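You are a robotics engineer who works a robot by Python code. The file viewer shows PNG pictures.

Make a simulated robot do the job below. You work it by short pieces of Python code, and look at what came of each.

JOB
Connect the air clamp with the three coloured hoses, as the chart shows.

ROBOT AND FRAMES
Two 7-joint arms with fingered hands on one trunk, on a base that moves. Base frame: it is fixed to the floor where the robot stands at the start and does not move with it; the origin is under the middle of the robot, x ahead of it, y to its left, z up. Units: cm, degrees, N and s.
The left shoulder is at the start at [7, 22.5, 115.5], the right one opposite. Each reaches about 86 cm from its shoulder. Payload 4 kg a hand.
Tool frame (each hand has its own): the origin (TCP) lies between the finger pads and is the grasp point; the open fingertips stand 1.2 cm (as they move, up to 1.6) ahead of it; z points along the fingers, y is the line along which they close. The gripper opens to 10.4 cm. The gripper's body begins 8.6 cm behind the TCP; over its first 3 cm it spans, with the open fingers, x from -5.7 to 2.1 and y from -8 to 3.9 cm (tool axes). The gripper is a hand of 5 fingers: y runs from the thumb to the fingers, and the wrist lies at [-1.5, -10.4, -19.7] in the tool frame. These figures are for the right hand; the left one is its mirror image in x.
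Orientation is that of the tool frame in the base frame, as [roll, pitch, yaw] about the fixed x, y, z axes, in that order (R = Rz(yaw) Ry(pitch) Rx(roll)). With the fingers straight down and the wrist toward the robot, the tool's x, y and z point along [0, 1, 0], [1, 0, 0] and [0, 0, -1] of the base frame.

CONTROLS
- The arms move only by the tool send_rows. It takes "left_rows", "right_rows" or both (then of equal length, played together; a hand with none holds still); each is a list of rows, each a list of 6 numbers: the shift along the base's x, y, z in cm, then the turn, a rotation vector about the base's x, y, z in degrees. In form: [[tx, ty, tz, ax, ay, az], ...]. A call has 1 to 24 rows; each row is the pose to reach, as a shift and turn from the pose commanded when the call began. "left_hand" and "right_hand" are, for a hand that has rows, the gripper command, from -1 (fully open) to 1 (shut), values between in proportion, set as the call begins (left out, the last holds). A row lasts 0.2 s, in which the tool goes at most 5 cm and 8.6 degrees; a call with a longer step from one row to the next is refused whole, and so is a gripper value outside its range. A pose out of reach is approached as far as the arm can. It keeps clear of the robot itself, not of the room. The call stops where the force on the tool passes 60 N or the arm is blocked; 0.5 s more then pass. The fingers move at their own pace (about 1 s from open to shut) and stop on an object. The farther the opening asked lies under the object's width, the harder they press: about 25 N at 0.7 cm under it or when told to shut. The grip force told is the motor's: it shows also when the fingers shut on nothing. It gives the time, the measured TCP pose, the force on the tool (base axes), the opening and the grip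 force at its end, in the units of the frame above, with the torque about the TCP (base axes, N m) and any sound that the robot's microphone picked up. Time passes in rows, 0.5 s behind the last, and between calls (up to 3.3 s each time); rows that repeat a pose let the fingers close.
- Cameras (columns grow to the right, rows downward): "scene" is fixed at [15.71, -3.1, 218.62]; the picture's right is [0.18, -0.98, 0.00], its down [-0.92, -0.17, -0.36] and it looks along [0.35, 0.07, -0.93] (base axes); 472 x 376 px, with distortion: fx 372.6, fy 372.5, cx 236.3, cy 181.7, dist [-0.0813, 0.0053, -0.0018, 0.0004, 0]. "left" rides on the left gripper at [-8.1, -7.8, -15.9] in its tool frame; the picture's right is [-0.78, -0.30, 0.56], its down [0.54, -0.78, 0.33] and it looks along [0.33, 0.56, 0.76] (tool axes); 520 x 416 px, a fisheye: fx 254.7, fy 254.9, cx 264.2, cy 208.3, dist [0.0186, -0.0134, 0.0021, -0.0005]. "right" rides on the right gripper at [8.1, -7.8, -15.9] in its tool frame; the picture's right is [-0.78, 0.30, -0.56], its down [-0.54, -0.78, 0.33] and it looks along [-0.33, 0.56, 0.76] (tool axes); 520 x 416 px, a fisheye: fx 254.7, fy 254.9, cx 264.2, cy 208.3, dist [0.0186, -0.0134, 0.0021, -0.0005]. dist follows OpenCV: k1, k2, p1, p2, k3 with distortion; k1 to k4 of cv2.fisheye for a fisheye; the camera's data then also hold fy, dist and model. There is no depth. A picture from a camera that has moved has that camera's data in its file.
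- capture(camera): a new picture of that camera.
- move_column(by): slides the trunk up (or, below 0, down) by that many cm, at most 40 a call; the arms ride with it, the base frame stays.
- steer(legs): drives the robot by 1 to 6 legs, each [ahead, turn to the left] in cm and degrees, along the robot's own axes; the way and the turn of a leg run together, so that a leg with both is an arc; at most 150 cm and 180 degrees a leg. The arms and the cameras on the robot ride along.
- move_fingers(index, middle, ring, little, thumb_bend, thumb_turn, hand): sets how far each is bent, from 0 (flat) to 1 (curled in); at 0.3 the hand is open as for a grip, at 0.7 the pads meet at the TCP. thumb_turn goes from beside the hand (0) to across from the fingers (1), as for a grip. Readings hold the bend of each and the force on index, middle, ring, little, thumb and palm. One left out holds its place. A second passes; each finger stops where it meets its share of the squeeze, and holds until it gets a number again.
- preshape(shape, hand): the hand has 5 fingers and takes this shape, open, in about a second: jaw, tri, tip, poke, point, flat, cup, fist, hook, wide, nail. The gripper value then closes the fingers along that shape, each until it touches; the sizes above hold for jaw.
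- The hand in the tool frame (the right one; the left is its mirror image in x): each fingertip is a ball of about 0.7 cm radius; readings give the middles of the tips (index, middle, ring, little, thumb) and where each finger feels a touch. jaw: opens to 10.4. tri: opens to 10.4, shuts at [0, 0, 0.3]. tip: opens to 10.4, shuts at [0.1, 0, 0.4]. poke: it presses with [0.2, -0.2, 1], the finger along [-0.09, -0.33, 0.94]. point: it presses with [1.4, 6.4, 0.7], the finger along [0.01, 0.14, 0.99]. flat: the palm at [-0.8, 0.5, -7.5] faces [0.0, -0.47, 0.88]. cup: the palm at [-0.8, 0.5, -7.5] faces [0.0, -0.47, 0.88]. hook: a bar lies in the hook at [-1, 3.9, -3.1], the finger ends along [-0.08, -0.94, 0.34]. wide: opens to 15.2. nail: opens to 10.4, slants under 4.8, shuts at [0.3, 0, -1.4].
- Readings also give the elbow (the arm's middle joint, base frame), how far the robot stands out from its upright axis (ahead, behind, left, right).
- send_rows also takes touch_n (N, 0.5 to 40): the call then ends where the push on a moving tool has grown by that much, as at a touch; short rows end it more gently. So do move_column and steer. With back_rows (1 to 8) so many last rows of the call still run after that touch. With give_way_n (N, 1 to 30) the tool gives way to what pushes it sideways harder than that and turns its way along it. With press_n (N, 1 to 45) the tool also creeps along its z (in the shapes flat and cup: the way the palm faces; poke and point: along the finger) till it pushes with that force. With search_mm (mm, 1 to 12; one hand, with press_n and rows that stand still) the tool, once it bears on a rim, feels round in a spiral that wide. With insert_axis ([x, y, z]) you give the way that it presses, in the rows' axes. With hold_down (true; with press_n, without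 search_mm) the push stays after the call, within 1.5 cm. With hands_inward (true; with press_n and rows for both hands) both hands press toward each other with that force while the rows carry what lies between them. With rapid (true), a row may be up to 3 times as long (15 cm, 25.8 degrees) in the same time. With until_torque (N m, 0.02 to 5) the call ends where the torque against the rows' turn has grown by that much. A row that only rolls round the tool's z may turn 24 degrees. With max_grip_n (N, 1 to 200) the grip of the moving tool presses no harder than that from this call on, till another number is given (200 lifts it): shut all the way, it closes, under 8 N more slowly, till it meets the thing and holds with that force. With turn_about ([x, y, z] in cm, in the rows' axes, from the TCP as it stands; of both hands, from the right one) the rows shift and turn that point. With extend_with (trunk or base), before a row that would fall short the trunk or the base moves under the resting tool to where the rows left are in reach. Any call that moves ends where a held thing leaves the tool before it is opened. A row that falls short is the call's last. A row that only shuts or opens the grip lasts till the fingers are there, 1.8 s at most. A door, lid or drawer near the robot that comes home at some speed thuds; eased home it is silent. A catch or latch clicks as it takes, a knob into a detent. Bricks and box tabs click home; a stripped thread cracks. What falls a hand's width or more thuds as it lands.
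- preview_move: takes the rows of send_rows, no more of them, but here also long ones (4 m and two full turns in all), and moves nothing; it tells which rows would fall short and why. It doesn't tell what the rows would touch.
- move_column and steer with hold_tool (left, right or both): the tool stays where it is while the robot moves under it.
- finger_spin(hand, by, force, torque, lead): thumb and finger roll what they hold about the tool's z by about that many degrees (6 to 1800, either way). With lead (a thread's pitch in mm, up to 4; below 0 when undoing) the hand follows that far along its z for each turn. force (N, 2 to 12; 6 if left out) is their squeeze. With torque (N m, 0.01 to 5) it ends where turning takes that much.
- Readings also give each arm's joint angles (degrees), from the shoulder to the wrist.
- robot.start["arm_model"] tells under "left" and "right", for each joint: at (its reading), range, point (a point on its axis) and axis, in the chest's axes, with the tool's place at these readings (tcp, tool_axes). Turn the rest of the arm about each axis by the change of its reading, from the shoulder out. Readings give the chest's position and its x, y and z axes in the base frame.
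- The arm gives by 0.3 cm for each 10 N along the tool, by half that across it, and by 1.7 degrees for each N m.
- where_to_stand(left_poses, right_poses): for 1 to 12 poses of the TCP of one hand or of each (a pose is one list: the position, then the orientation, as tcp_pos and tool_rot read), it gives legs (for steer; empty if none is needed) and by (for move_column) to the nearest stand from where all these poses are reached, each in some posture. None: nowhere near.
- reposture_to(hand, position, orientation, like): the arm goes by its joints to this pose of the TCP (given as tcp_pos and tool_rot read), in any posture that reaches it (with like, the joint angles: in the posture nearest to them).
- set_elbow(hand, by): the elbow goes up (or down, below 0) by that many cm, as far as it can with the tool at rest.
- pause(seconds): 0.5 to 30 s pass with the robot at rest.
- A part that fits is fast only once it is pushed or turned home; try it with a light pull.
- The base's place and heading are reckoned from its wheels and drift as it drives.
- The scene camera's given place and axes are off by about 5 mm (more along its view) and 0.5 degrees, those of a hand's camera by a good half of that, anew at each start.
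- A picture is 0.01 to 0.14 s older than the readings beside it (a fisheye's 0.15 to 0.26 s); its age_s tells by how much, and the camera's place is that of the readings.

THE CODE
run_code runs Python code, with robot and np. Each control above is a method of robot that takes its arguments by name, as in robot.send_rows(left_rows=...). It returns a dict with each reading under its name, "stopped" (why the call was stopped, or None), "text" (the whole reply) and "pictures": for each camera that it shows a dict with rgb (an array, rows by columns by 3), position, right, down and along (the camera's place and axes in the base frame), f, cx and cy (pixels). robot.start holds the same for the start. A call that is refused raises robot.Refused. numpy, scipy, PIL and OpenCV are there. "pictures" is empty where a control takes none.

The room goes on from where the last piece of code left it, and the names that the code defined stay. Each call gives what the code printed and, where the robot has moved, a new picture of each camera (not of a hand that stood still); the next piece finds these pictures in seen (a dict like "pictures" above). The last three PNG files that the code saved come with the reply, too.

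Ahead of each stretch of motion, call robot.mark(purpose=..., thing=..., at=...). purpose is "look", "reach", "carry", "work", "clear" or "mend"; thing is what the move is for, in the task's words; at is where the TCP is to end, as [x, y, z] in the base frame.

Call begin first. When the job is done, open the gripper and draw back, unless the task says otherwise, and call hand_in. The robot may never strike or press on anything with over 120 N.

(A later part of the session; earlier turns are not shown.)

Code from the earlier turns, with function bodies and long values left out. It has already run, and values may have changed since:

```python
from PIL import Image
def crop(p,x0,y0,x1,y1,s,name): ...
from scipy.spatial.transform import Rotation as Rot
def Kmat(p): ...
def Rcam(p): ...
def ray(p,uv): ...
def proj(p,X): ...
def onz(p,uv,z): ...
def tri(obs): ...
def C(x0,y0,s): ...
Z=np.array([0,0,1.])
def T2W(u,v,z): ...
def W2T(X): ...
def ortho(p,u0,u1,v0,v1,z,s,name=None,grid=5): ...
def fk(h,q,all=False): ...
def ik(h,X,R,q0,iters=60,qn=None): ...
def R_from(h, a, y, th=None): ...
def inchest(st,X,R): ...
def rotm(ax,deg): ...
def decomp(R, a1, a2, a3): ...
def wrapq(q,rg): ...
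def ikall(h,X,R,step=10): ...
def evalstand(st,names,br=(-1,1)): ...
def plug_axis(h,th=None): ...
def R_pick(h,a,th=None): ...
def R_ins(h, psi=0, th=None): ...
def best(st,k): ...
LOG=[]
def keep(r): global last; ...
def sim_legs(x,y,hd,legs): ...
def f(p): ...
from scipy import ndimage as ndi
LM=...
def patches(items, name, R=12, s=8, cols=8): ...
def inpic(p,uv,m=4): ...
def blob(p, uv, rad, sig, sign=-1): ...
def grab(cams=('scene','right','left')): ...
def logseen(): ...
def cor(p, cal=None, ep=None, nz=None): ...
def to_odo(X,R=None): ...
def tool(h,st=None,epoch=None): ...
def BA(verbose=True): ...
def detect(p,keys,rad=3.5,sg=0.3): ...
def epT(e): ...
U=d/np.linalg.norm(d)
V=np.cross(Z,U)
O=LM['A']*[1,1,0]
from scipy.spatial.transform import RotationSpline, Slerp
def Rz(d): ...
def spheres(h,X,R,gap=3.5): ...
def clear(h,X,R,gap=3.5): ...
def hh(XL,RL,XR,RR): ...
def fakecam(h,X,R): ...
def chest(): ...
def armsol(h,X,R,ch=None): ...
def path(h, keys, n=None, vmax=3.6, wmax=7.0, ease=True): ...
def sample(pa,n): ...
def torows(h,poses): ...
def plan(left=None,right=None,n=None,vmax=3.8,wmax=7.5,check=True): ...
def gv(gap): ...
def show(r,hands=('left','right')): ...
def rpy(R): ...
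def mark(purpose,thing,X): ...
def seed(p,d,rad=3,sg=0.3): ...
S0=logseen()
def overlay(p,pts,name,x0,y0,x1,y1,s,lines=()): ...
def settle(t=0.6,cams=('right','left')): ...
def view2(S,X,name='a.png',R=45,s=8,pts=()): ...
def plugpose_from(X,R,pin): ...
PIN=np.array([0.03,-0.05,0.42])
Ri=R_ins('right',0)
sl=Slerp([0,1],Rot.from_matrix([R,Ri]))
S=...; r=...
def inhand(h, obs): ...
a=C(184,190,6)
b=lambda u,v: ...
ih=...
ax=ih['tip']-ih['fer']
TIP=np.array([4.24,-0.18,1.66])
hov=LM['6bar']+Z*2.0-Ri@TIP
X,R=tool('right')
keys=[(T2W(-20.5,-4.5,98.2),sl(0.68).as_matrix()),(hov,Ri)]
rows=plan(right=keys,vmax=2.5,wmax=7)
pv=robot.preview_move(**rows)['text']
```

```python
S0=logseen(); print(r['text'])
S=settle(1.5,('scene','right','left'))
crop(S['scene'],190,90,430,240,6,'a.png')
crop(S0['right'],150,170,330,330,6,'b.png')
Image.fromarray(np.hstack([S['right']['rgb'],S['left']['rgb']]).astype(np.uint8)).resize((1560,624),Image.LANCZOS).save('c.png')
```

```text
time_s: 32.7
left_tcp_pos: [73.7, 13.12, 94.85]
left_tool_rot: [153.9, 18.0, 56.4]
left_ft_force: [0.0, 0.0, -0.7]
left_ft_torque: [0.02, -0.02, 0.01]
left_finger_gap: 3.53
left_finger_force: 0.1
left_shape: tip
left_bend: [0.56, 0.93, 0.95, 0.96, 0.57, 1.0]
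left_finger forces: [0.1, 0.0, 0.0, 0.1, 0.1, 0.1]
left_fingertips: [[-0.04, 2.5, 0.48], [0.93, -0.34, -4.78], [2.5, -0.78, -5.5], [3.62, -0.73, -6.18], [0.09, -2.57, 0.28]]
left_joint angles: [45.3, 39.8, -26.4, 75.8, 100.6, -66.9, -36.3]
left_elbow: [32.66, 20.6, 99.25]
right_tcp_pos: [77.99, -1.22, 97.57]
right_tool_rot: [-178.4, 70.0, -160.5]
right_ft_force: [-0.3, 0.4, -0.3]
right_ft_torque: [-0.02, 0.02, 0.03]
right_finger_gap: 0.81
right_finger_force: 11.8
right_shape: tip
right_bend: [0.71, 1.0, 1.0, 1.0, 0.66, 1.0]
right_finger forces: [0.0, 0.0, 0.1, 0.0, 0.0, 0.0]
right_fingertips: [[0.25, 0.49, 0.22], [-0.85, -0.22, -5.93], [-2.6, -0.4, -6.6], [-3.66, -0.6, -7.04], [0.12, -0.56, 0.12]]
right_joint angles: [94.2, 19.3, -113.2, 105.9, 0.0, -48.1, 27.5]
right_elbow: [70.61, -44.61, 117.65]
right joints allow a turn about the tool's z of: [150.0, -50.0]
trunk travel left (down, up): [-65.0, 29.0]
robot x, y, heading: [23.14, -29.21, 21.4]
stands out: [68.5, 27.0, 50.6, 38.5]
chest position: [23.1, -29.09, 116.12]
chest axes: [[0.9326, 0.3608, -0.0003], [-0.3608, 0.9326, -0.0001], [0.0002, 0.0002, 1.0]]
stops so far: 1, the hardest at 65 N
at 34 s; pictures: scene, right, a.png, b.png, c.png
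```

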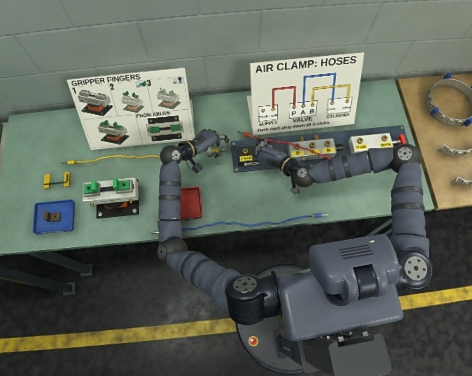

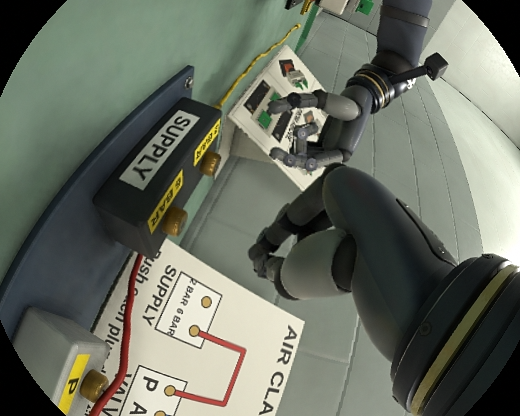

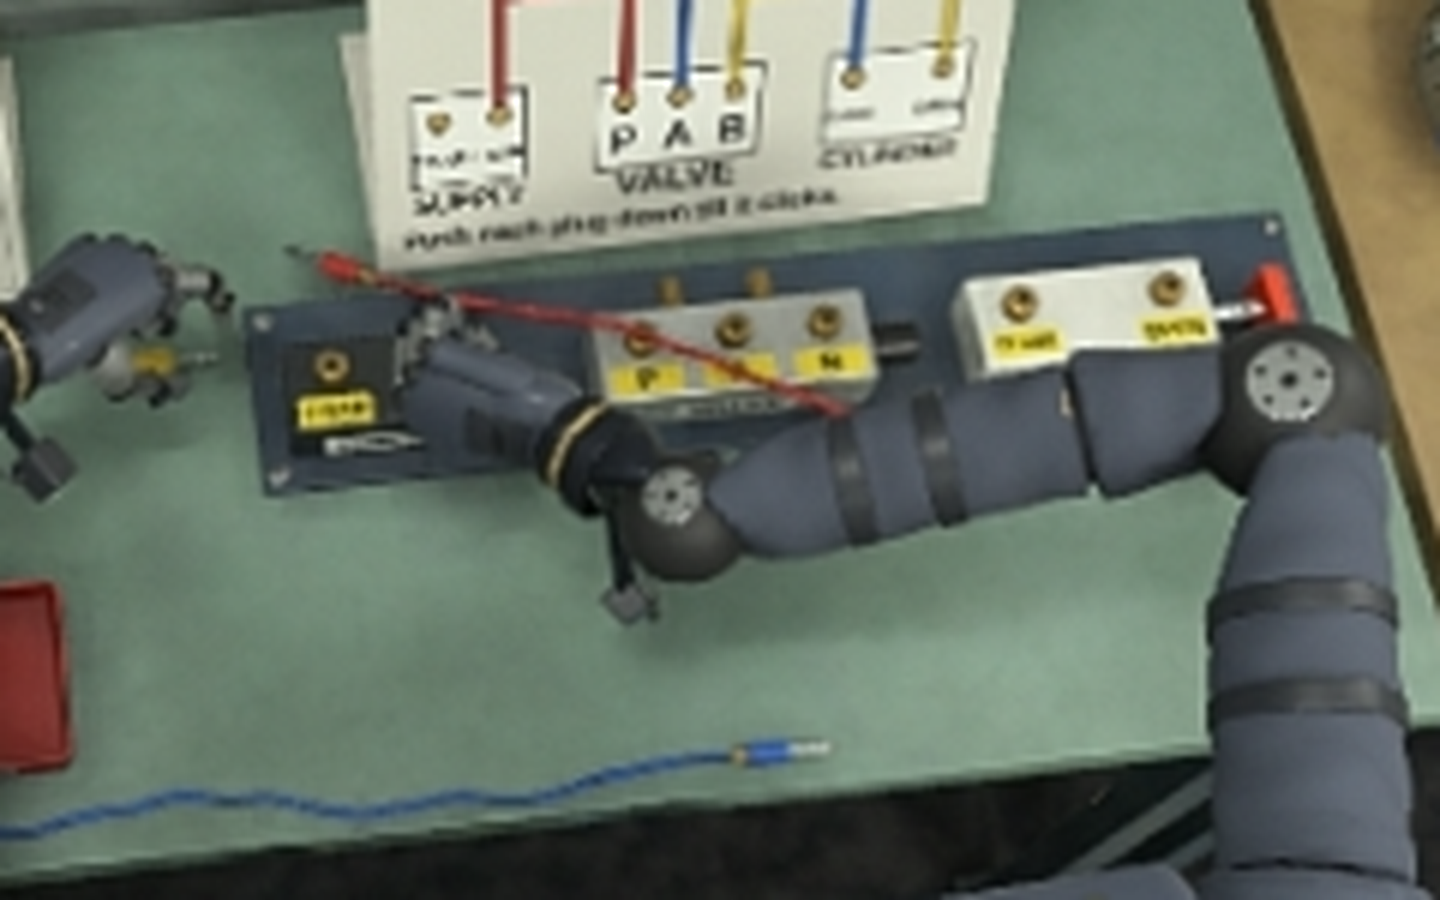

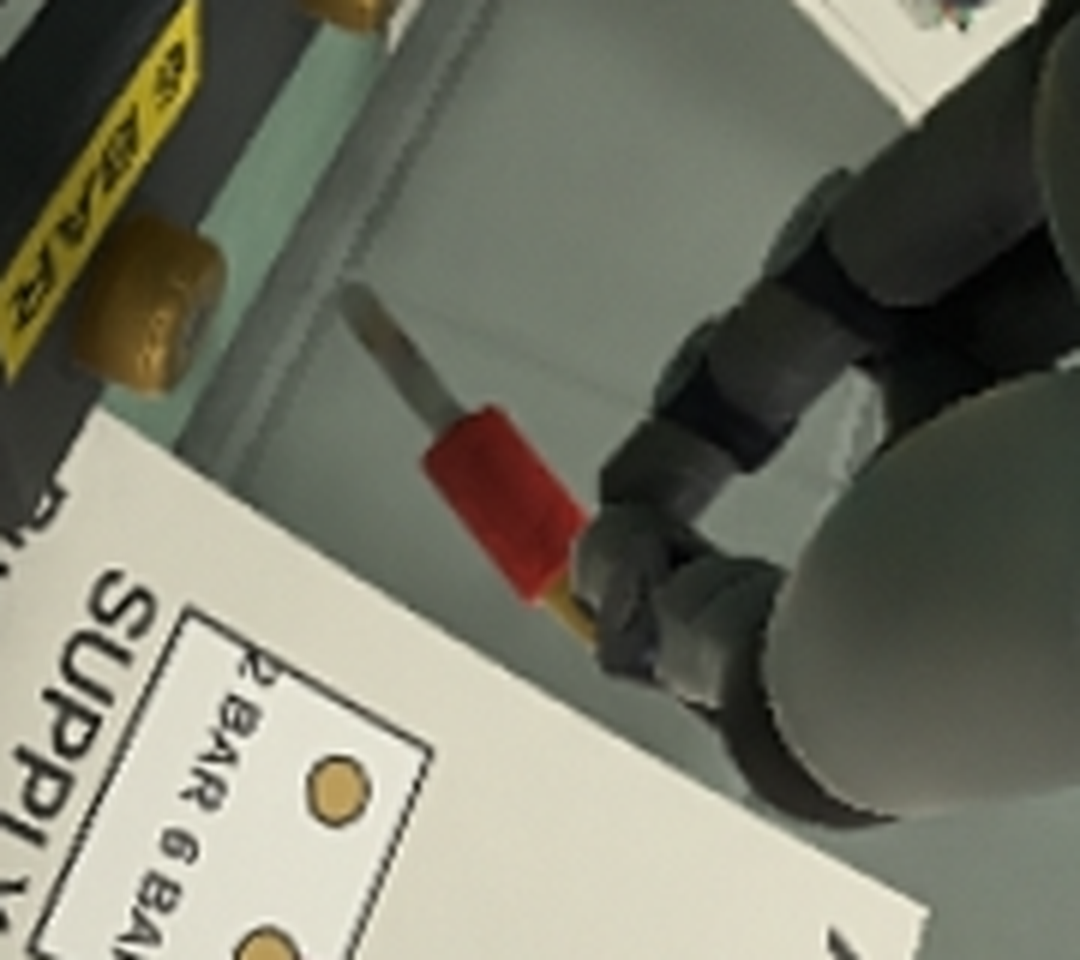

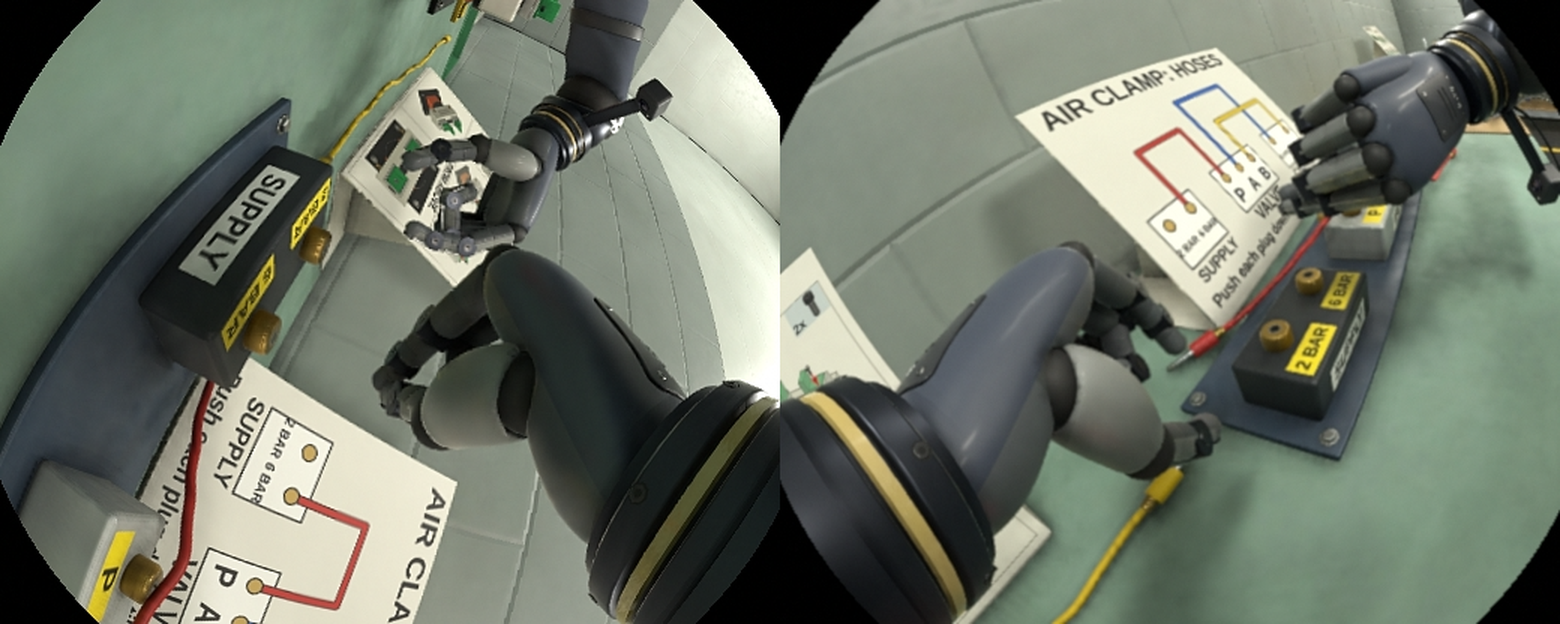

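```python
for p in LOG[12:]:
    if p['cam']=='right': print(p['id'],p['st']['time_s'],p['st'].get('right_mean force'),p['st'].get('left_mean force'),p['st']['right_ft_torque'],p['st']['right_fingertips'][0],p['st']['right_fingertips'][4],p['st']['right_bend'],p['st'].get('right_touch'),p['st']['right_finger forces'])
i1=ortho(cor(S['scene']),-40,44,-20,20,85.75,16)
Image.fromarray(i1).save('a.png')
ortho(cor(S['left']),-36,-10,0,18,85.75,36,'b.png',2)
p=LOG[21]; print(p['cam'],p['st']['time_s'])
Image.fromarray(np.hstack([LOG[21]['rgb'],LOG[22]['rgb']]).astype(np.uint8)).resize((1560,624),Image.LANCZOS).save('c.png')
```

```text
13 18.6 None None [0.01, 0.02, -0.02] [0.03, 2.64, 0.38] [-0.04, -2.67, 0.31] [0.55, 0.93, 0.95, 0.96, 0.55, 1.0] None [0.1, 0.0, 0.0, 0.1, 0.0, 0.0]
15 19.6 [0.24, 0.02, 0.09] [0.22, 0.08, 0.17] [0.05, 0.03, -0.02] [0.03, 2.64, 0.38] [-0.04, -2.67, 0.31] [0.55, 0.93, 0.95, 0.96, 0.55, 1.0] None [0.0, 0.1, 0.1, 0.0, 0.0, 0.2]
17 24.3 [0.42, -0.24, 0.3] [0.06, 0.29, -0.08] [0.06, 0.0, -0.02] [0.02, 1.99, 0.44] [-0.1, -2.22, 0.29] [0.59, 0.93, 0.95, 0.96, 0.6, 1.0] [None, None, None, None, [-0.62, -2.43, 1.24]] [0.1, 0.0, 0.0, 0.0, 0.2, 0.1]
19 26.5 [-0.18, -0.18, 0.49] [-0.08, 0.72, -0.15] [0.02, -0.02, -0.01] [0.05, 1.09, 0.4] [-0.02, -1.21, 0.26] [0.66, 1.0, 1.0, 1.0, 0.66, 1.0] [[0.15, 0.68, 0.56], None, None, None, [0.03, -0.73, 0.4]] [10.5, 0.1, 0.0, 0.0, 10.6, 0.1]
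21 29.4 [0.0, -0.1, -0.25] [-0.13, -0.39, -0.17] [0.01, 0.02, 0.01] [0.05, 1.09, 0.4] [0.27, -1.17, 0.33] [0.66, 1.0, 1.0, 1.0, 0.68, 1.0] [[0.08, 0.67, 0.52], None, None, None, [0.09, -0.73, 0.39]] [10.6, 0.0, 0.1, 0.1, 10.8, 0.1]
24 32.7 [0.0, -0.1, -0.25] [-0.13, -0.39, -0.17] [-0.02, 0.02, 0.03] [0.25, 0.49, 0.22] [0.12, -0.56, 0.12] [0.71, 1.0, 1.0, 1.0, 0.66, 1.0] [[0.08, 0.67, 0.52], None, None, None, [0.09, -0.73, 0.39]] [0.0, 0.0, 0.1, 0.0, 0.0, 0.0]
27 34.5 [-0.23, -0.15, -0.07] [0.06, 0.24, -0.03] [0.01, 0.0, 0.01] [0.09, 0.27, 0.4] [-0.4, -0.2, 0.07] [0.7, 1.0, 1.0, 1.0, 0.7, 1.0] [[0.08, 0.67, 0.52], None, None, None, [0.09, -0.73, 0.39]] [0.0, 0.1, 0.1, 0.0, 0.0, 0.1]
right 29.4
at 34 s; pictures: a.png, b.png, c.png
```

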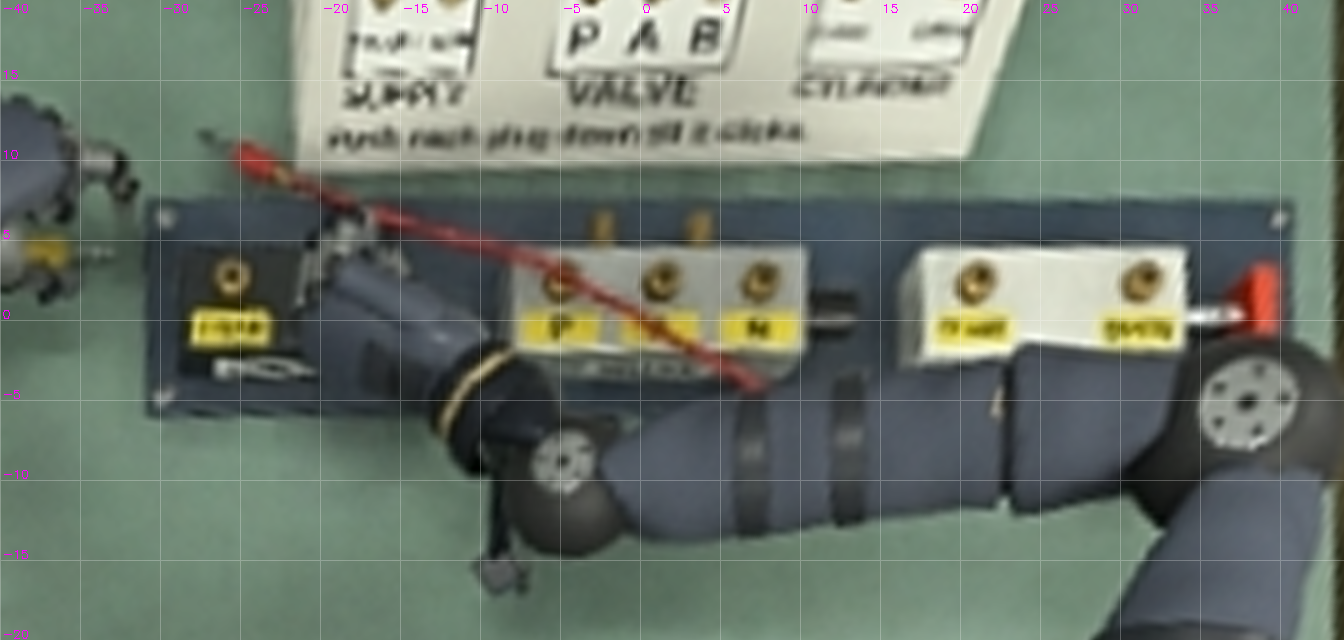

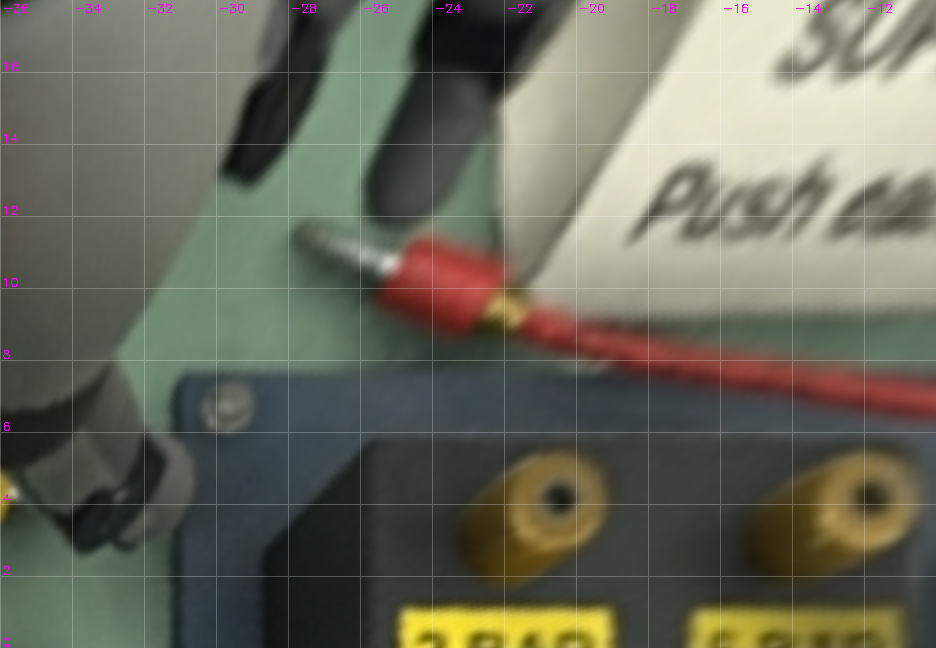

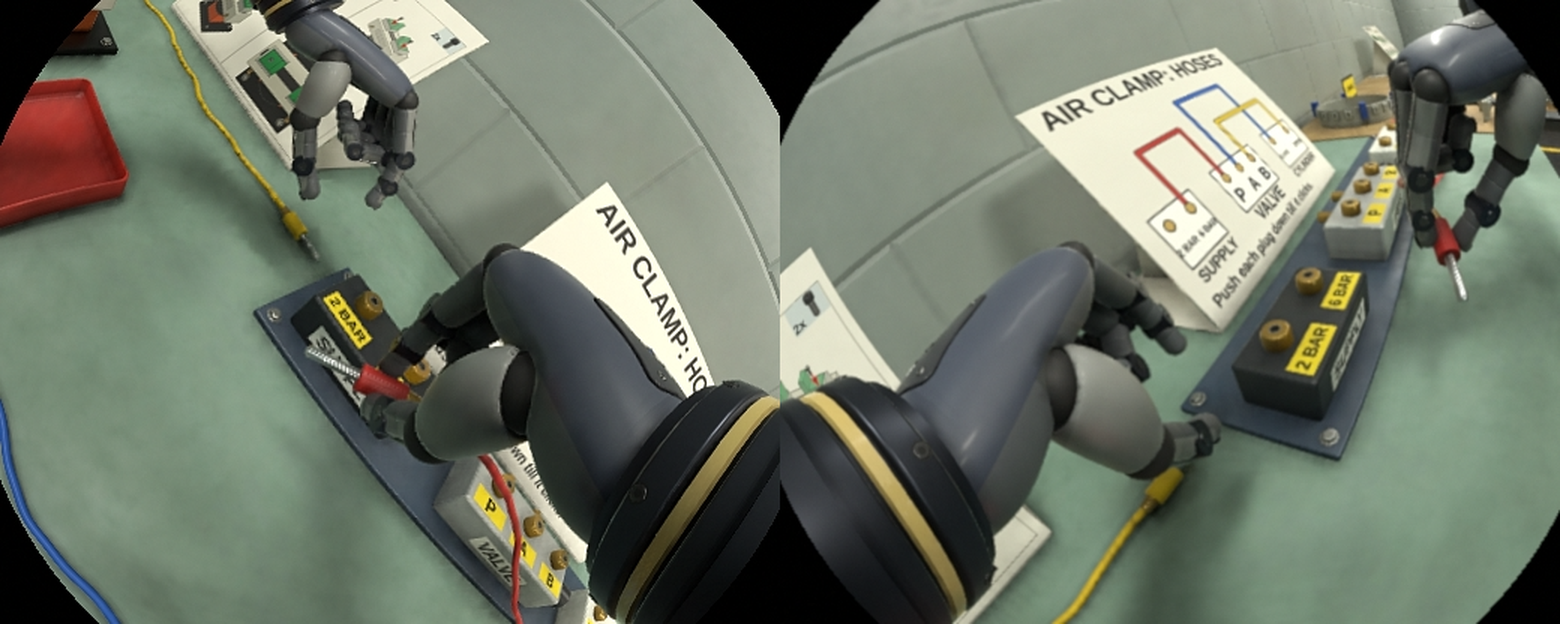

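```python
def colscore(p,col):
    im=np.asarray(p['rgb']).astype(np.float32); R_,G_,B_=im[...,0],im[...,1],im[...,2]; s=im.sum(2)+30
    if col=='red': return (R_-np.maximum(G_,B_))/s*3
    if col=='blue': return (B_-np.maximum(R_,G_))/s*3
    return (np.minimum(R_,G_)-B_-0.5*np.abs(R_-G_))/s*3
pr,pl,ps=cor(S['right']),cor(S['left']),cor(S['scene'])
def samp(sc,uv): return ndi.map_coordinates(sc,[uv[:,1],uv[:,0]],order=1,mode='constant')
scs=[ndi.gaussian_filter(colscore(p,'red'),0.8) for p in (pr,pl,ps)]
hose=[]
for u in (-18,-16,-14,-13,-12,-11,-10,-8,-6):
    vv,zz=np.meshgrid(np.arange(-2,10,.05),np.arange(85.3,94,.05))
    X=O+U*u+vv.ravel()[:,None]*V+zz.ravel()[:,None]*Z
    sc=[np.clip(samp(s_,proj(p,X)),0,None) for s_,p in zip(scs,(pr,pl,ps))]
    t=(sc[0]+.05)*(sc[1]+.05)*(sc[2]+.05); i=t.argmax(); hose.append(X[i]); print(W2T(X[i]),[round(float(s_[i]),2) for s_ in sc])
i1=overlay(S['right'],hose,None,60,220,220,416,4); i2=overlay(S['left'],hose,None,240,90,400,286,4)
Image.fromarray(np.hstack([i1,i2])).save('a.png')
```

```text
[-18.     7.05  86.55] [0.03, 0.73, 0.17]
[-16.     5.25  87.9 ] [1.05, 0.72, 0.55]
[-14.     4.35  88.55] [1.14, 0.75, 0.37]
[-13.     3.9   89.05] [1.23, 0.88, 0.41]
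[-12.    3.1  89.6] [1.22, 0.75, 0.43]
[-11.     2.75  90.  ] [1.23, 0.75, 0.45]
[-10.     2.1   90.65] [1.24, 0.7, 0.39]
[-8.    0.75 91.6 ] [1.17, 0.0, 0.36]
[-6.   -0.25 91.5 ] [1.17, 0.0, 0.57]
at 34 s; pictures: a.png
```

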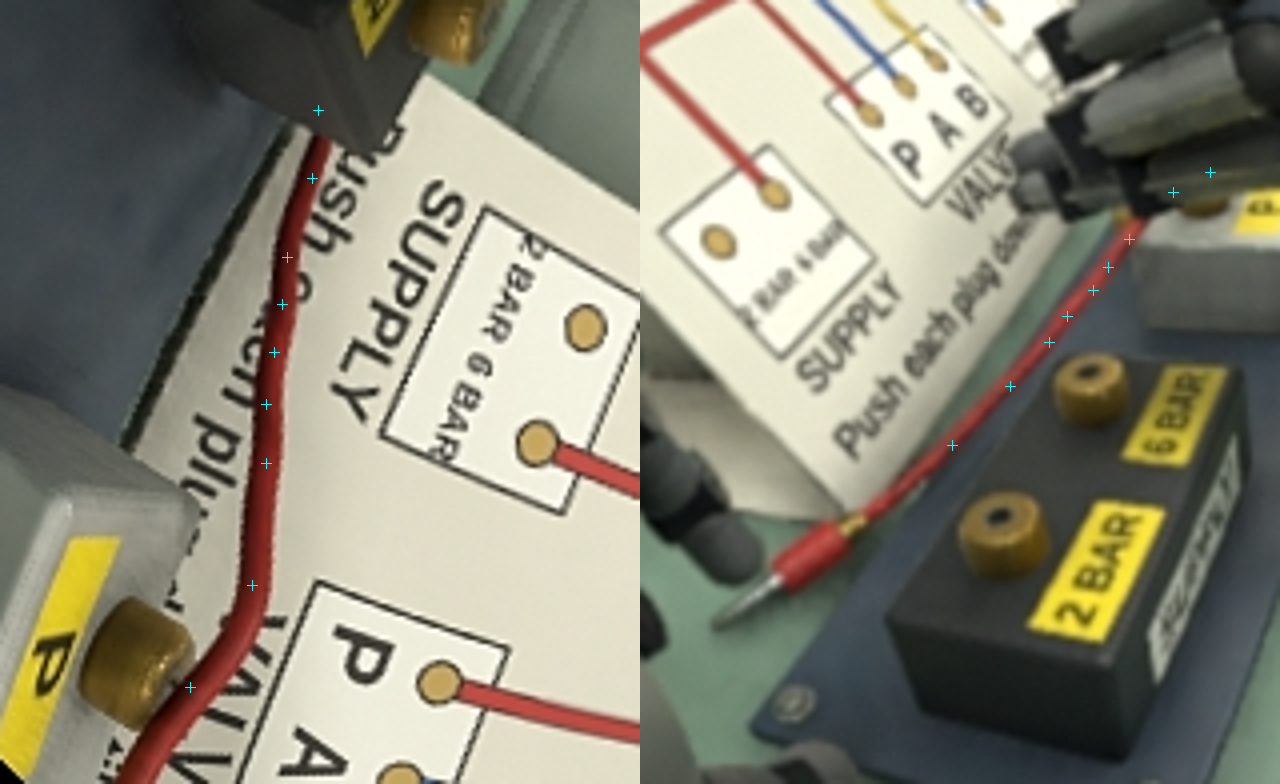

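```python
hp=T2W(-13,3.85,89.05)
ah=-U*0.86+V*0.47-Z*0.22; ah/=np.linalg.norm(ah)
Rh=R_pick('right',ah,90)
Xh=hp-Rh@np.array([-0.25,0,0.1])
print(np.array([U,V,Z])@Rh,clear('right',Xh,Rh,3.2),hh(*tool('left'),Xh,Rh),armsol('right',Xh,Rh))
mark('mend','red hose, lying across the valve',Xh)
r=keep(robot.preshape(shape='tri',hand='right')); print(r['right_fingertips'],r['right_bend'])
X,R=tool('right'); sl=Slerp([0,1],Rot.from_matrix([R,Rh]))
rows=plan(right=[(T2W(-16,0,98.5),sl(0.55).as_matrix()),(Xh-Rh[:,2]*5,Rh)],wmax=8)
pv=robot.preview_move(**rows)['text']; print(pv)
if 'fall short' not in pv:
    r=keep(robot.send_rows(**rows,right_hand=gv(3.2))); show(r,['right']); print(r['right_fingertips'],r['right_bend'])
    S=settle(0.6,('scene','right','left')); view2({h:S[h] for h in ('right','left')},hp,R=70,s=5,pts=hose[1:-2])
```

```text
[[-0.86  0.48  0.19]
 [ 0.47  0.88 -0.11]
 [-0.22  0.   -0.98]] {'table': (np.float64(3.0), 0), 'plate': (np.float64(2.0), 0), 'supply': (np.float64(0.6), 8), 'valve': (np.float64(2.5), 6), 'chart': (np.float64(2.9), 2)} 2.520201752143131 (17, array([ 81.,  -5., -89.,  52.,  45., -97.,  85.]), array([  6., -19., 111.]), array([-21.,  -4., 109.]))
[[0.67, 5.24, 0.51], [-0.89, 5.49, 0.47], [-2.43, -0.61, -5.87], [-3.68, -0.66, -6.5], [0.01, -5.64, 0.22]] [0.34, 0.33, 0.97, 0.99, 0.34, 0.98]
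right clear {'supply': (2.9, 7), 'chart': (4.8, 2)}
n 18 hand-hand 4.6
every row is in reach
right fingertips at the last pose, as now bent (base frame): [[89.1, -5.2, 93.5], [89.0, -6.9, 93.9], [82.6, -5.8, 100.3], [82.3, -6.8, 101.2], [77.7, -3.7, 93.9]]
t 39.5 stopped: None
right T [-14.41   4.41  94.05] F [-0.2, 0.4, 1.2] M [-0.01, -0.03, 0.01] gap 3.17 grip 0.1 ff [0.0, 0.1, 0.0, 0.0, 0.0, 0.1] 
   tips [0.92, 2.32, 0.36] [0.04, -2.39, 0.31] q [85.3, -8.2, -85.6, 49.0, 45.3, -100.4, 81.1] elbow [  4. -21. 114.]
>> right joints allow a turn about the tool's z of: [20.0, -120.0]
>> stops so far: 1, the hardest at 65 N
[[0.92, 2.32, 0.36], [-0.97, 2.32, 0.35], [-2.47, -0.72, -5.56], [-3.61, -0.77, -6.22], [0.04, -2.39, 0.31]] [0.58, 0.58, 0.95, 0.96, 0.58, 1.0]
right 30 origin 164 194 scale 5
left 31 origin 276 98 scale 5
at 40 s; pictures: scene, right, a.png
```

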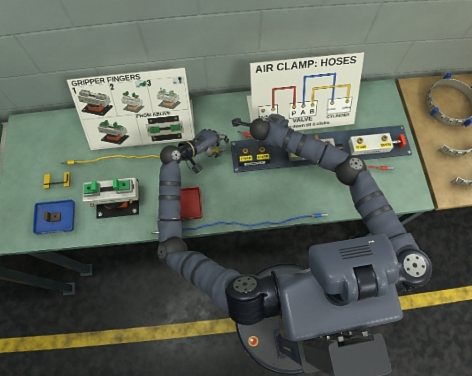

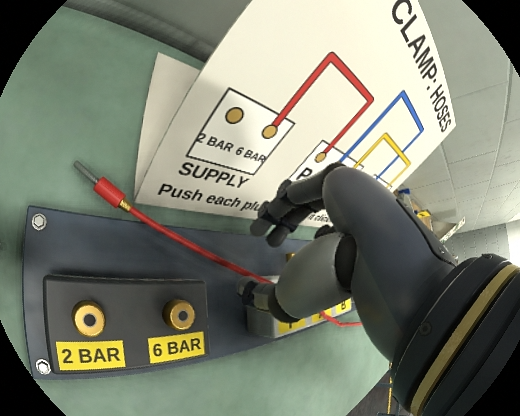

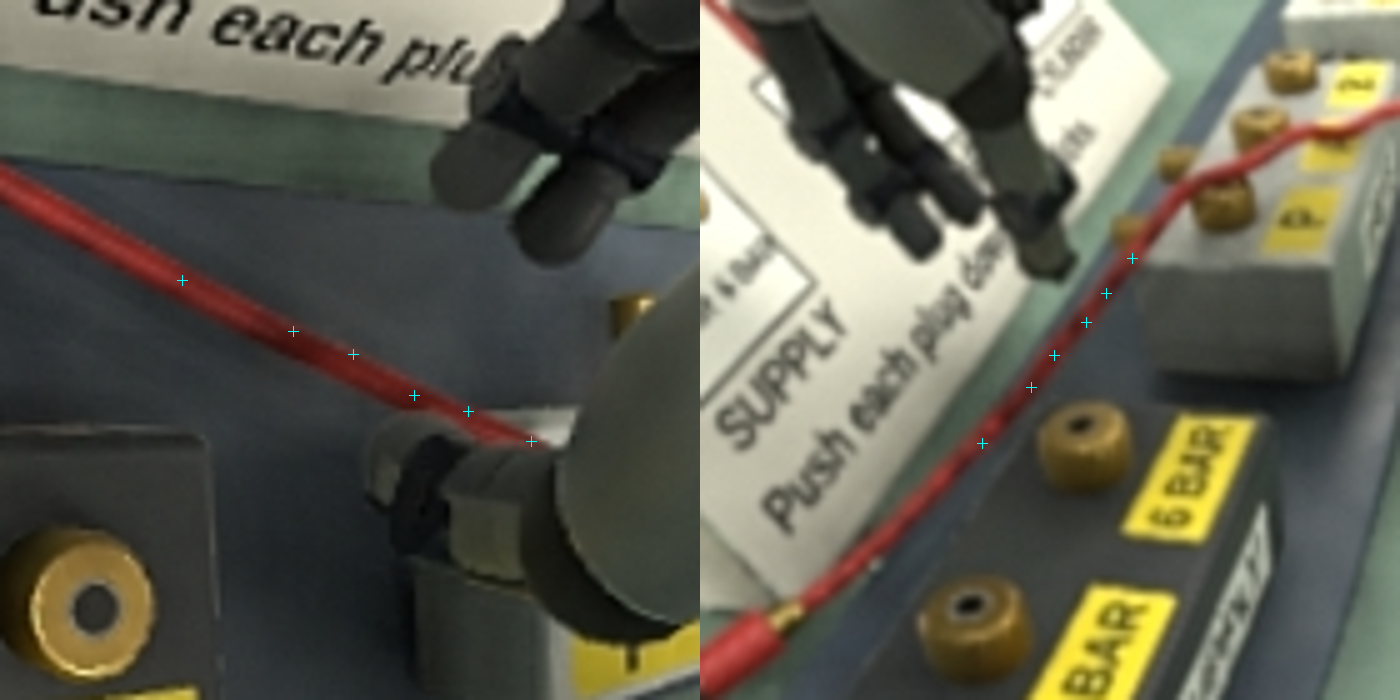

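```python
items=detect(S['right'],['2bar','6bar'],4)
Xh=T2W(-13,3.75,89.05)-Rh@np.array([0,0,0.05])
mark('mend','red hose, lying across the valve',Xh)
r=keep(robot.send_rows(right_rows=torows('right',[(Xh-Rh[:,2]*d,Rh) for d in (4,2.5,1,0)]),right_hand=gv(2.6),touch_n=4)); show(r,['right'])
if not r['stopped']:
    r=keep(robot.send_rows(right_rows=[[0]*6],right_hand=1,max_grip_n=8)); show(r,['right']); print(r['right_fingertips'],r['right_bend'],r.get('right_touch'))
S=grab(('right','left')); view2(S,hp,R=60,s=6)
```

```text
t 42.6 stopped: None
right T [-13.17   3.74  89.05] F [-0.6, -0.4, 0.4] M [0.01, -0.03, 0.0] gap 2.62 grip 0.0 ff [0.0, 0.0, 0.0, 0.0, 0.1, 0.0] 
   tips [0.94, 2.05, 0.35] [-0.07, -2.05, 0.28] q [80.1, -5.0, -86.8, 53.4, 42.5, -98.4, 84.5] elbow [  6. -21. 110.]
>> right joints allow a turn about the tool's z of: [20.0, -120.0]
>> stops so far: 1, the hardest at 65 N
t 44.3 stopped: None
right T [-13.16   3.74  89.08] F [-0.3, -0.3, 1.2] M [-0.01, -0.01, 0.0] gap 0.0 grip 7.8 ff [0.0, 0.0, 0.0, 0.1, 0.1, 0.0] 
   tips [0.92, 0.3, 0.39] [0.04, -1.15, 0.39] q [80.2, -5.0, -86.8, 53.4, 42.5, -98.5, 84.5] elbow [  6. -21. 110.]
>> right joints allow a turn about the tool's z of: [20.0, -120.0]
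>> stops so far: 1, the hardest at 65 N
[[0.92, 0.3, 0.39], [-0.87, 0.3, 0.59], [-2.43, -0.72, -5.74], [-3.65, -0.82, -6.35], [0.04, -1.15, 0.39]] [0.7, 0.71, 0.96, 0.97, 0.7, 1.0] None
right 32 origin 201 192 scale 6
left 33 origin 286 108 scale 6
at 45 s; pictures: scene, right, a.png
```

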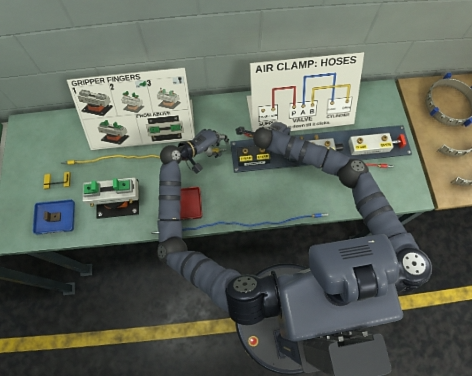

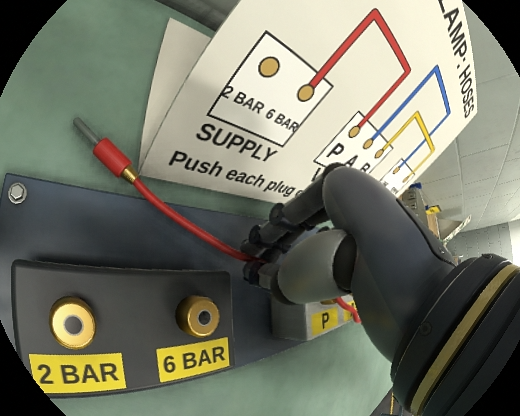

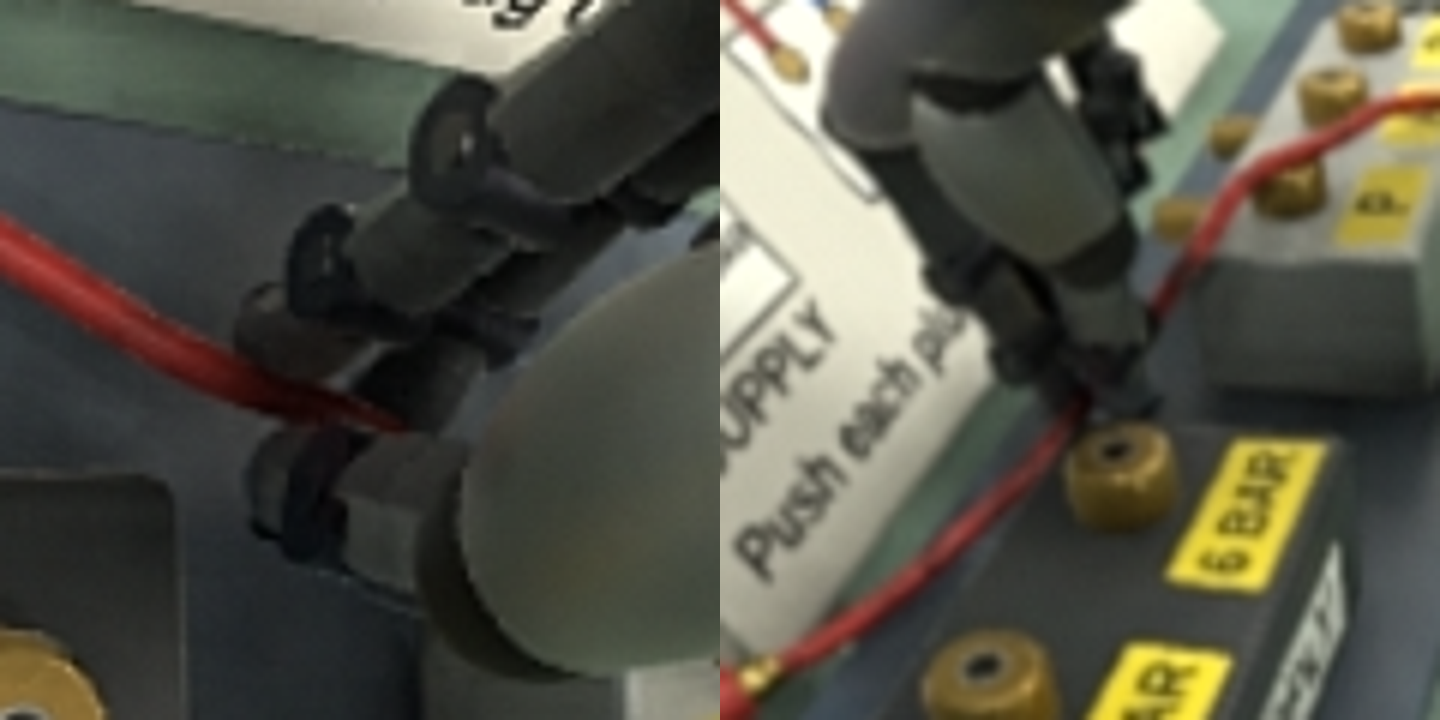

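```python
items=detect(S['right'],['2bar','6bar'],4)
X,R=tool('right')
R2=R_pick('right',-U*0.95+V*0.25+Z*0.1,90)
sl=Slerp([0,1],Rot.from_matrix([R,R2]))
keys=[(T2W(-13.3,2,94),sl(0.3).as_matrix()),(T2W(-12.5,-2,103),R2)]
rows=plan(right=keys,vmax=2.2)
pv=robot.preview_move(**rows)['text']; print(pv)
if 'fall short' not in pv:
    mark('mend','red hose, back to the front of the plate',T2W(-9,-13,88))
    r=keep(robot.send_rows(**rows)); show(r,['right']); print(r['right_fingertips'],r['right_bend'],r.get('right_touch'))
    S=settle(0.6,('scene','right','left'))
    Image.fromarray(np.hstack([S['right']['rgb'],S['left']['rgb']]).astype(np.uint8)).resize((1560,624),Image.LANCZOS).save('c.png')
```

```text
right clear {'table': (3.8, 0), 'plate': (2.8, 0), 'supply': (1.4, 8), 'valve': (2.7, 5), 'chart': (3.8, 2)}
n 9 hand-hand 3.5
every row is in reach
right fingertips at the last pose, as now bent (base frame): [[78.2, -7.7, 102.6], [78.3, -9.4, 102.5], [77.4, -11.8, 108.7], [77.4, -13.0, 109.2], [76.9, -8.7, 102.6]]
t 46.7 stopped: None
right T [-12.32  -2.11 102.99] F [0.3, 0.0, 0.0] M [0.01, -0.01, -0.02] gap 0.0 grip 7.6 ff [0.0, 0.0, 0.0, 0.0, 0.0, 0.0] 
   tips [0.88, 0.4, 0.48] [0.01, -1.02, 0.32] q [86.5, 15.8, -74.4, 94.7, 49.2, -101.0, 89.0] elbow [ 17. -20. 115.]
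>> right joints allow a turn about the tool's z of: [100.0, -170.0]
>> stops so far: 1, the hardest at 65 N
[[0.88, 0.4, 0.48], [-0.79, 0.3, 0.44], [-2.48, -0.51, -6.62], [-3.67, -0.42, -7.09], [0.01, -1.02, 0.32]] [0.69, 0.71, 1.0, 1.0, 0.7, 1.0] None
at 48 s; pictures: scene, right, c.png
```

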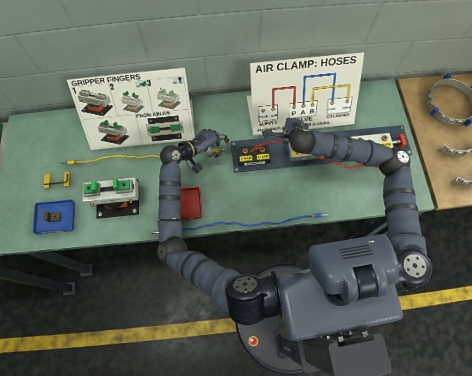

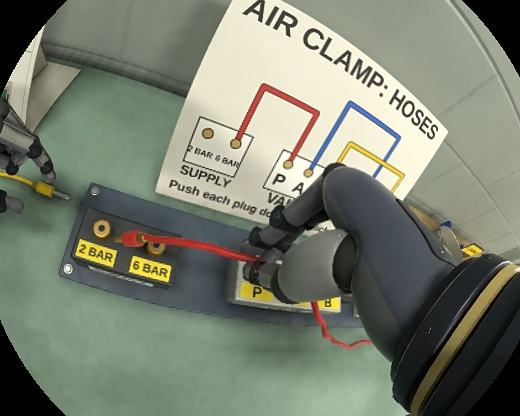

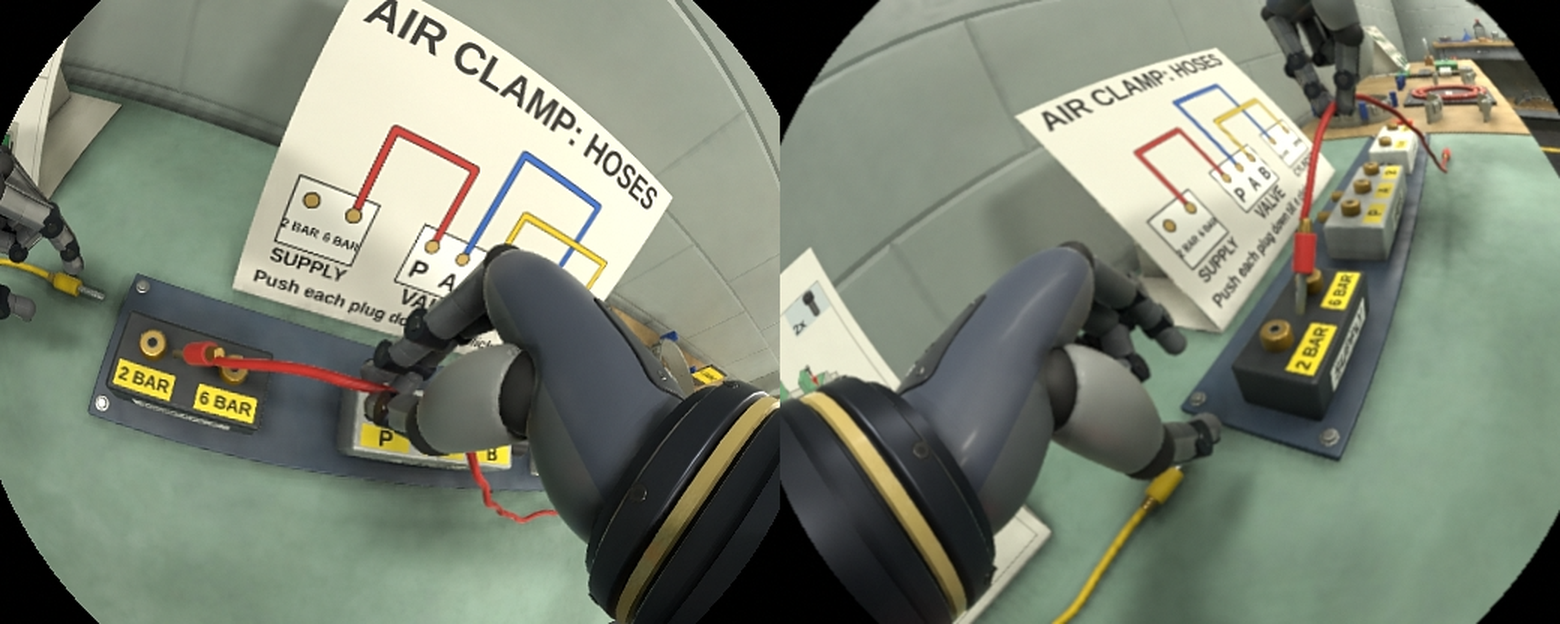

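```python
Xt,e=tri([(cor(S['right']),(174/1.5,352/1.5)),(cor(S['left']),((1299-780)/1.5,314/1.5))]); print('tip',W2T(Xt),e)
R3=R_pick('right',-U,88)
X,R=tool('right')
keys=[(T2W(-13.5,-6,105),R),(T2W(-16.5,-14,102),R3),(T2W(-16,-15,97),R3),(T2W(-12.5,-15,90),R3),(T2W(-12,-15,86.9),R3)]
rows=plan(right=keys,vmax=2.4)
pv=robot.preview_move(**rows)['text']; print(pv)
if 'fall short' not in pv:
    mark('mend','red hose, back to the front of the plate',keys[-1][0])
    r=keep(robot.send_rows(**rows)); show(r,['right'])
    S=settle(0.6,('scene','right','left'))
    Image.fromarray(np.hstack([S['right']['rgb'],S['left']['rgb']]).astype(np.uint8)).resize((1560,624),Image.LANCZOS).save('c.png')
```

```text
tip [-24.18  -0.47  91.15] [ 0.07  3.86 -3.71 -0.46]
right clear {'table': (0.8, 0), 'plate': (4.4, 2)}
n 15 hand-hand 17.4
every row is in reach
right fingertips at the last pose, as now bent (base frame): [[65.9, -12.0, 86.5], [66.3, -13.7, 86.5], [66.3, -15.7, 93.5], [66.5, -16.9, 94.0], [64.9, -13.3, 86.6]]
t 51.5 stopped: None
right T [-12.03 -14.81  87.  ] F [0.1, -0.2, 0.0] M [0.02, 0.0, 0.01] gap 0.0 grip 8.1 ff [0.0, 0.0, 0.0, 0.1, 0.0, 0.0] 
   tips [0.86, 0.26, 0.33] [0.01, -1.02, 0.32] q [80.5, 21.2, -99.2, 118.3, 39.7, -90.0, 105.1] elbow [ 21. -21. 111.]
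>> right joints allow a turn about the tool's z of: [80.0, -70.0]
>> stops so far: 1, the hardest at 65 N
at 52 s; pictures: scene, right, c.png
```

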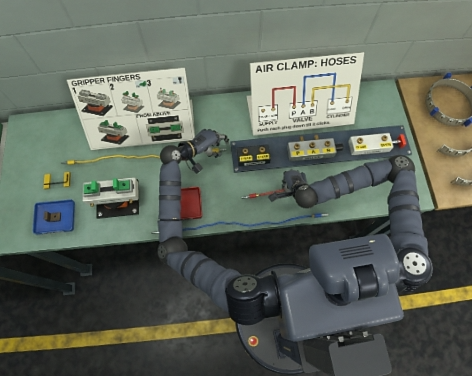

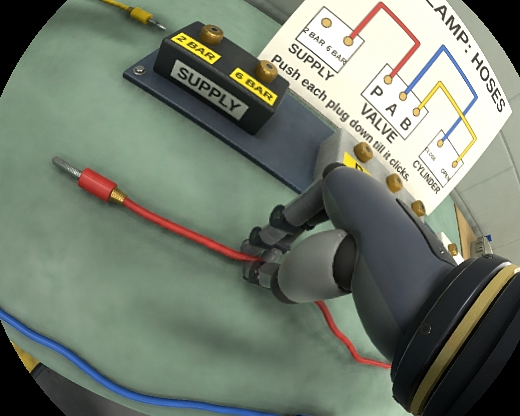

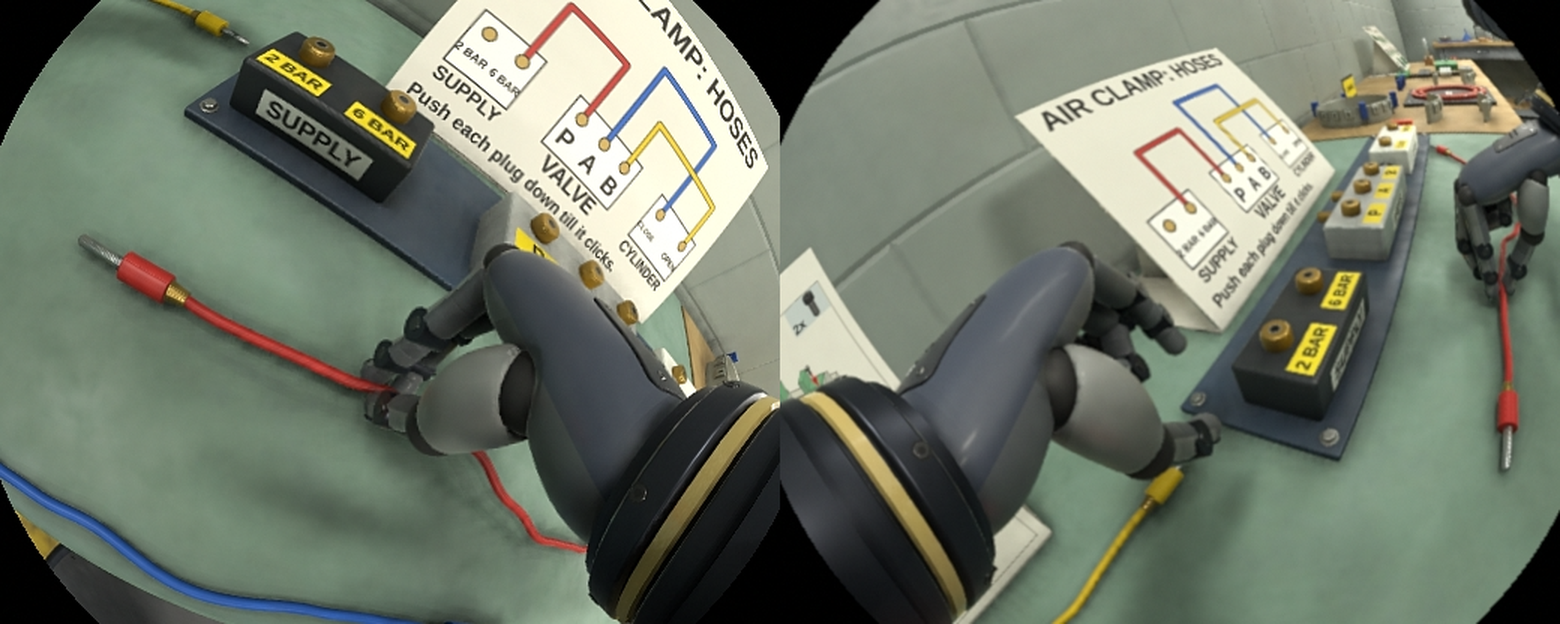

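```python
pr,pl=cor(S['right']),cor(S['left'])
Xt,e=tri([(pr,(81/1.5,240/1.5)),(pl,((1506-780)/1.5,469/1.5))]); print('tip',W2T(Xt),e)
Xf,e=tri([(pr,(178/1.5,295/1.5)),(pl,((1508-780)/1.5,387/1.5))]); print('fer',W2T(Xf),e)
Xt=onz(pr,(81/1.5,240/1.5),85.75); Xf=onz(pr,(178/1.5,295/1.5),85.75); print(W2T(Xt),W2T(Xf),np.linalg.norm(Xt-Xf))
aL=(Xt-Xf)/np.linalg.norm(Xt-Xf); plug=Xf+aL*1.85
TH=85
Rg=R_pick('right',aL); Xg=plug-aL*0.2-Rg@np.array([0,-0.06,0.4])
X,R=tool('right')
mark('mend','let go of the red hose',X)
r=keep(robot.send_rows(right_rows=[[0]*6],right_hand=gv(3.0))); show(r,['right'])
rows=plan(right=[(X+Z*2.5-U*1,R),(Xg+Z*4.5+U*3,Rg),(Xg+Z*4,Rg)],vmax=2.6)
pv=robot.preview_move(**rows)['text']; print(pv)
if 'fall short' not in pv:
    mark('reach','red hose, left plug',Xg)
    r=keep(robot.send_rows(**rows)); show(r,['right']); print(r['right_fingertips'])
    S=settle(); view2(S,plug,R=50,s=7)
```

```text
tip [-29.17 -16.58  85.67] [-0.09  0.04 -0.1  -0.07]
fer [-23.12 -16.13  86.02] [ 0.26 -0.15  0.38  0.27]
[-29.12 -16.6   85.75] [-23.19 -16.05  85.75] 5.956338969066311
t 53.6 stopped: None
right T [-12.08 -14.65  86.97] F [-0.1, -0.4, -0.2] M [-0.02, 0.01, -0.02] gap 2.99 grip 0.1 ff [0.0, 0.0, 0.1, 0.1, 0.0, 0.0] 
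   tips [0.91, 2.16, 0.45] [0.03, -2.28, 0.29] q [80.5, 21.2, -99.1, 118.3, 39.8, -90.0, 105.1] elbow [ 21. -21. 111.]
>> right joints allow a turn about the tool's z of: [80.0, -70.0]
>> stops so far: 1, the hardest at 65 N
right clear {'table': (1.9, 0), 'plate': (4.8, 1)}
n 8 hand-hand 12.1
every row is in reach
right fingertips at the last pose, as now bent (base frame): [[62.2, 0.4, 89.9], [62.9, -1.2, 89.7], [61.0, -4.3, 95.5], [61.4, -5.4, 96.1], [58.4, -2.2, 89.9]]
t 55.6 stopped: None
right T [-24.64 -16.5   90.11] F [0.3, 0.3, 0.9] M [0.0, 0.01, 0.01] gap 2.99 grip 0.2 ff [0.1, 0.0, 0.1, 0.0, 0.0, 0.1] 
   tips [0.91, 2.16, 0.45] [0.03, -2.28, 0.29] q [81.9, 2.1, -94.8, 105.0, 43.6, -91.1, 104.2] elbow [  9. -20. 111.]
>> right joints allow a turn about the tool's z of: [90.0, -210.0]
>> stops so far: 1, the hardest at 65 N
[[0.91, 2.16, 0.45], [-0.82, 2.17, 0.38], [-2.51, -0.72, -5.53], [-3.6, -0.76, -6.22], [0.03, -2.28, 0.29]]
right 40 origin 185 209 scale 7
left 41 origin 434 224 scale 7
at 56 s; pictures: scene, right, a.png
```

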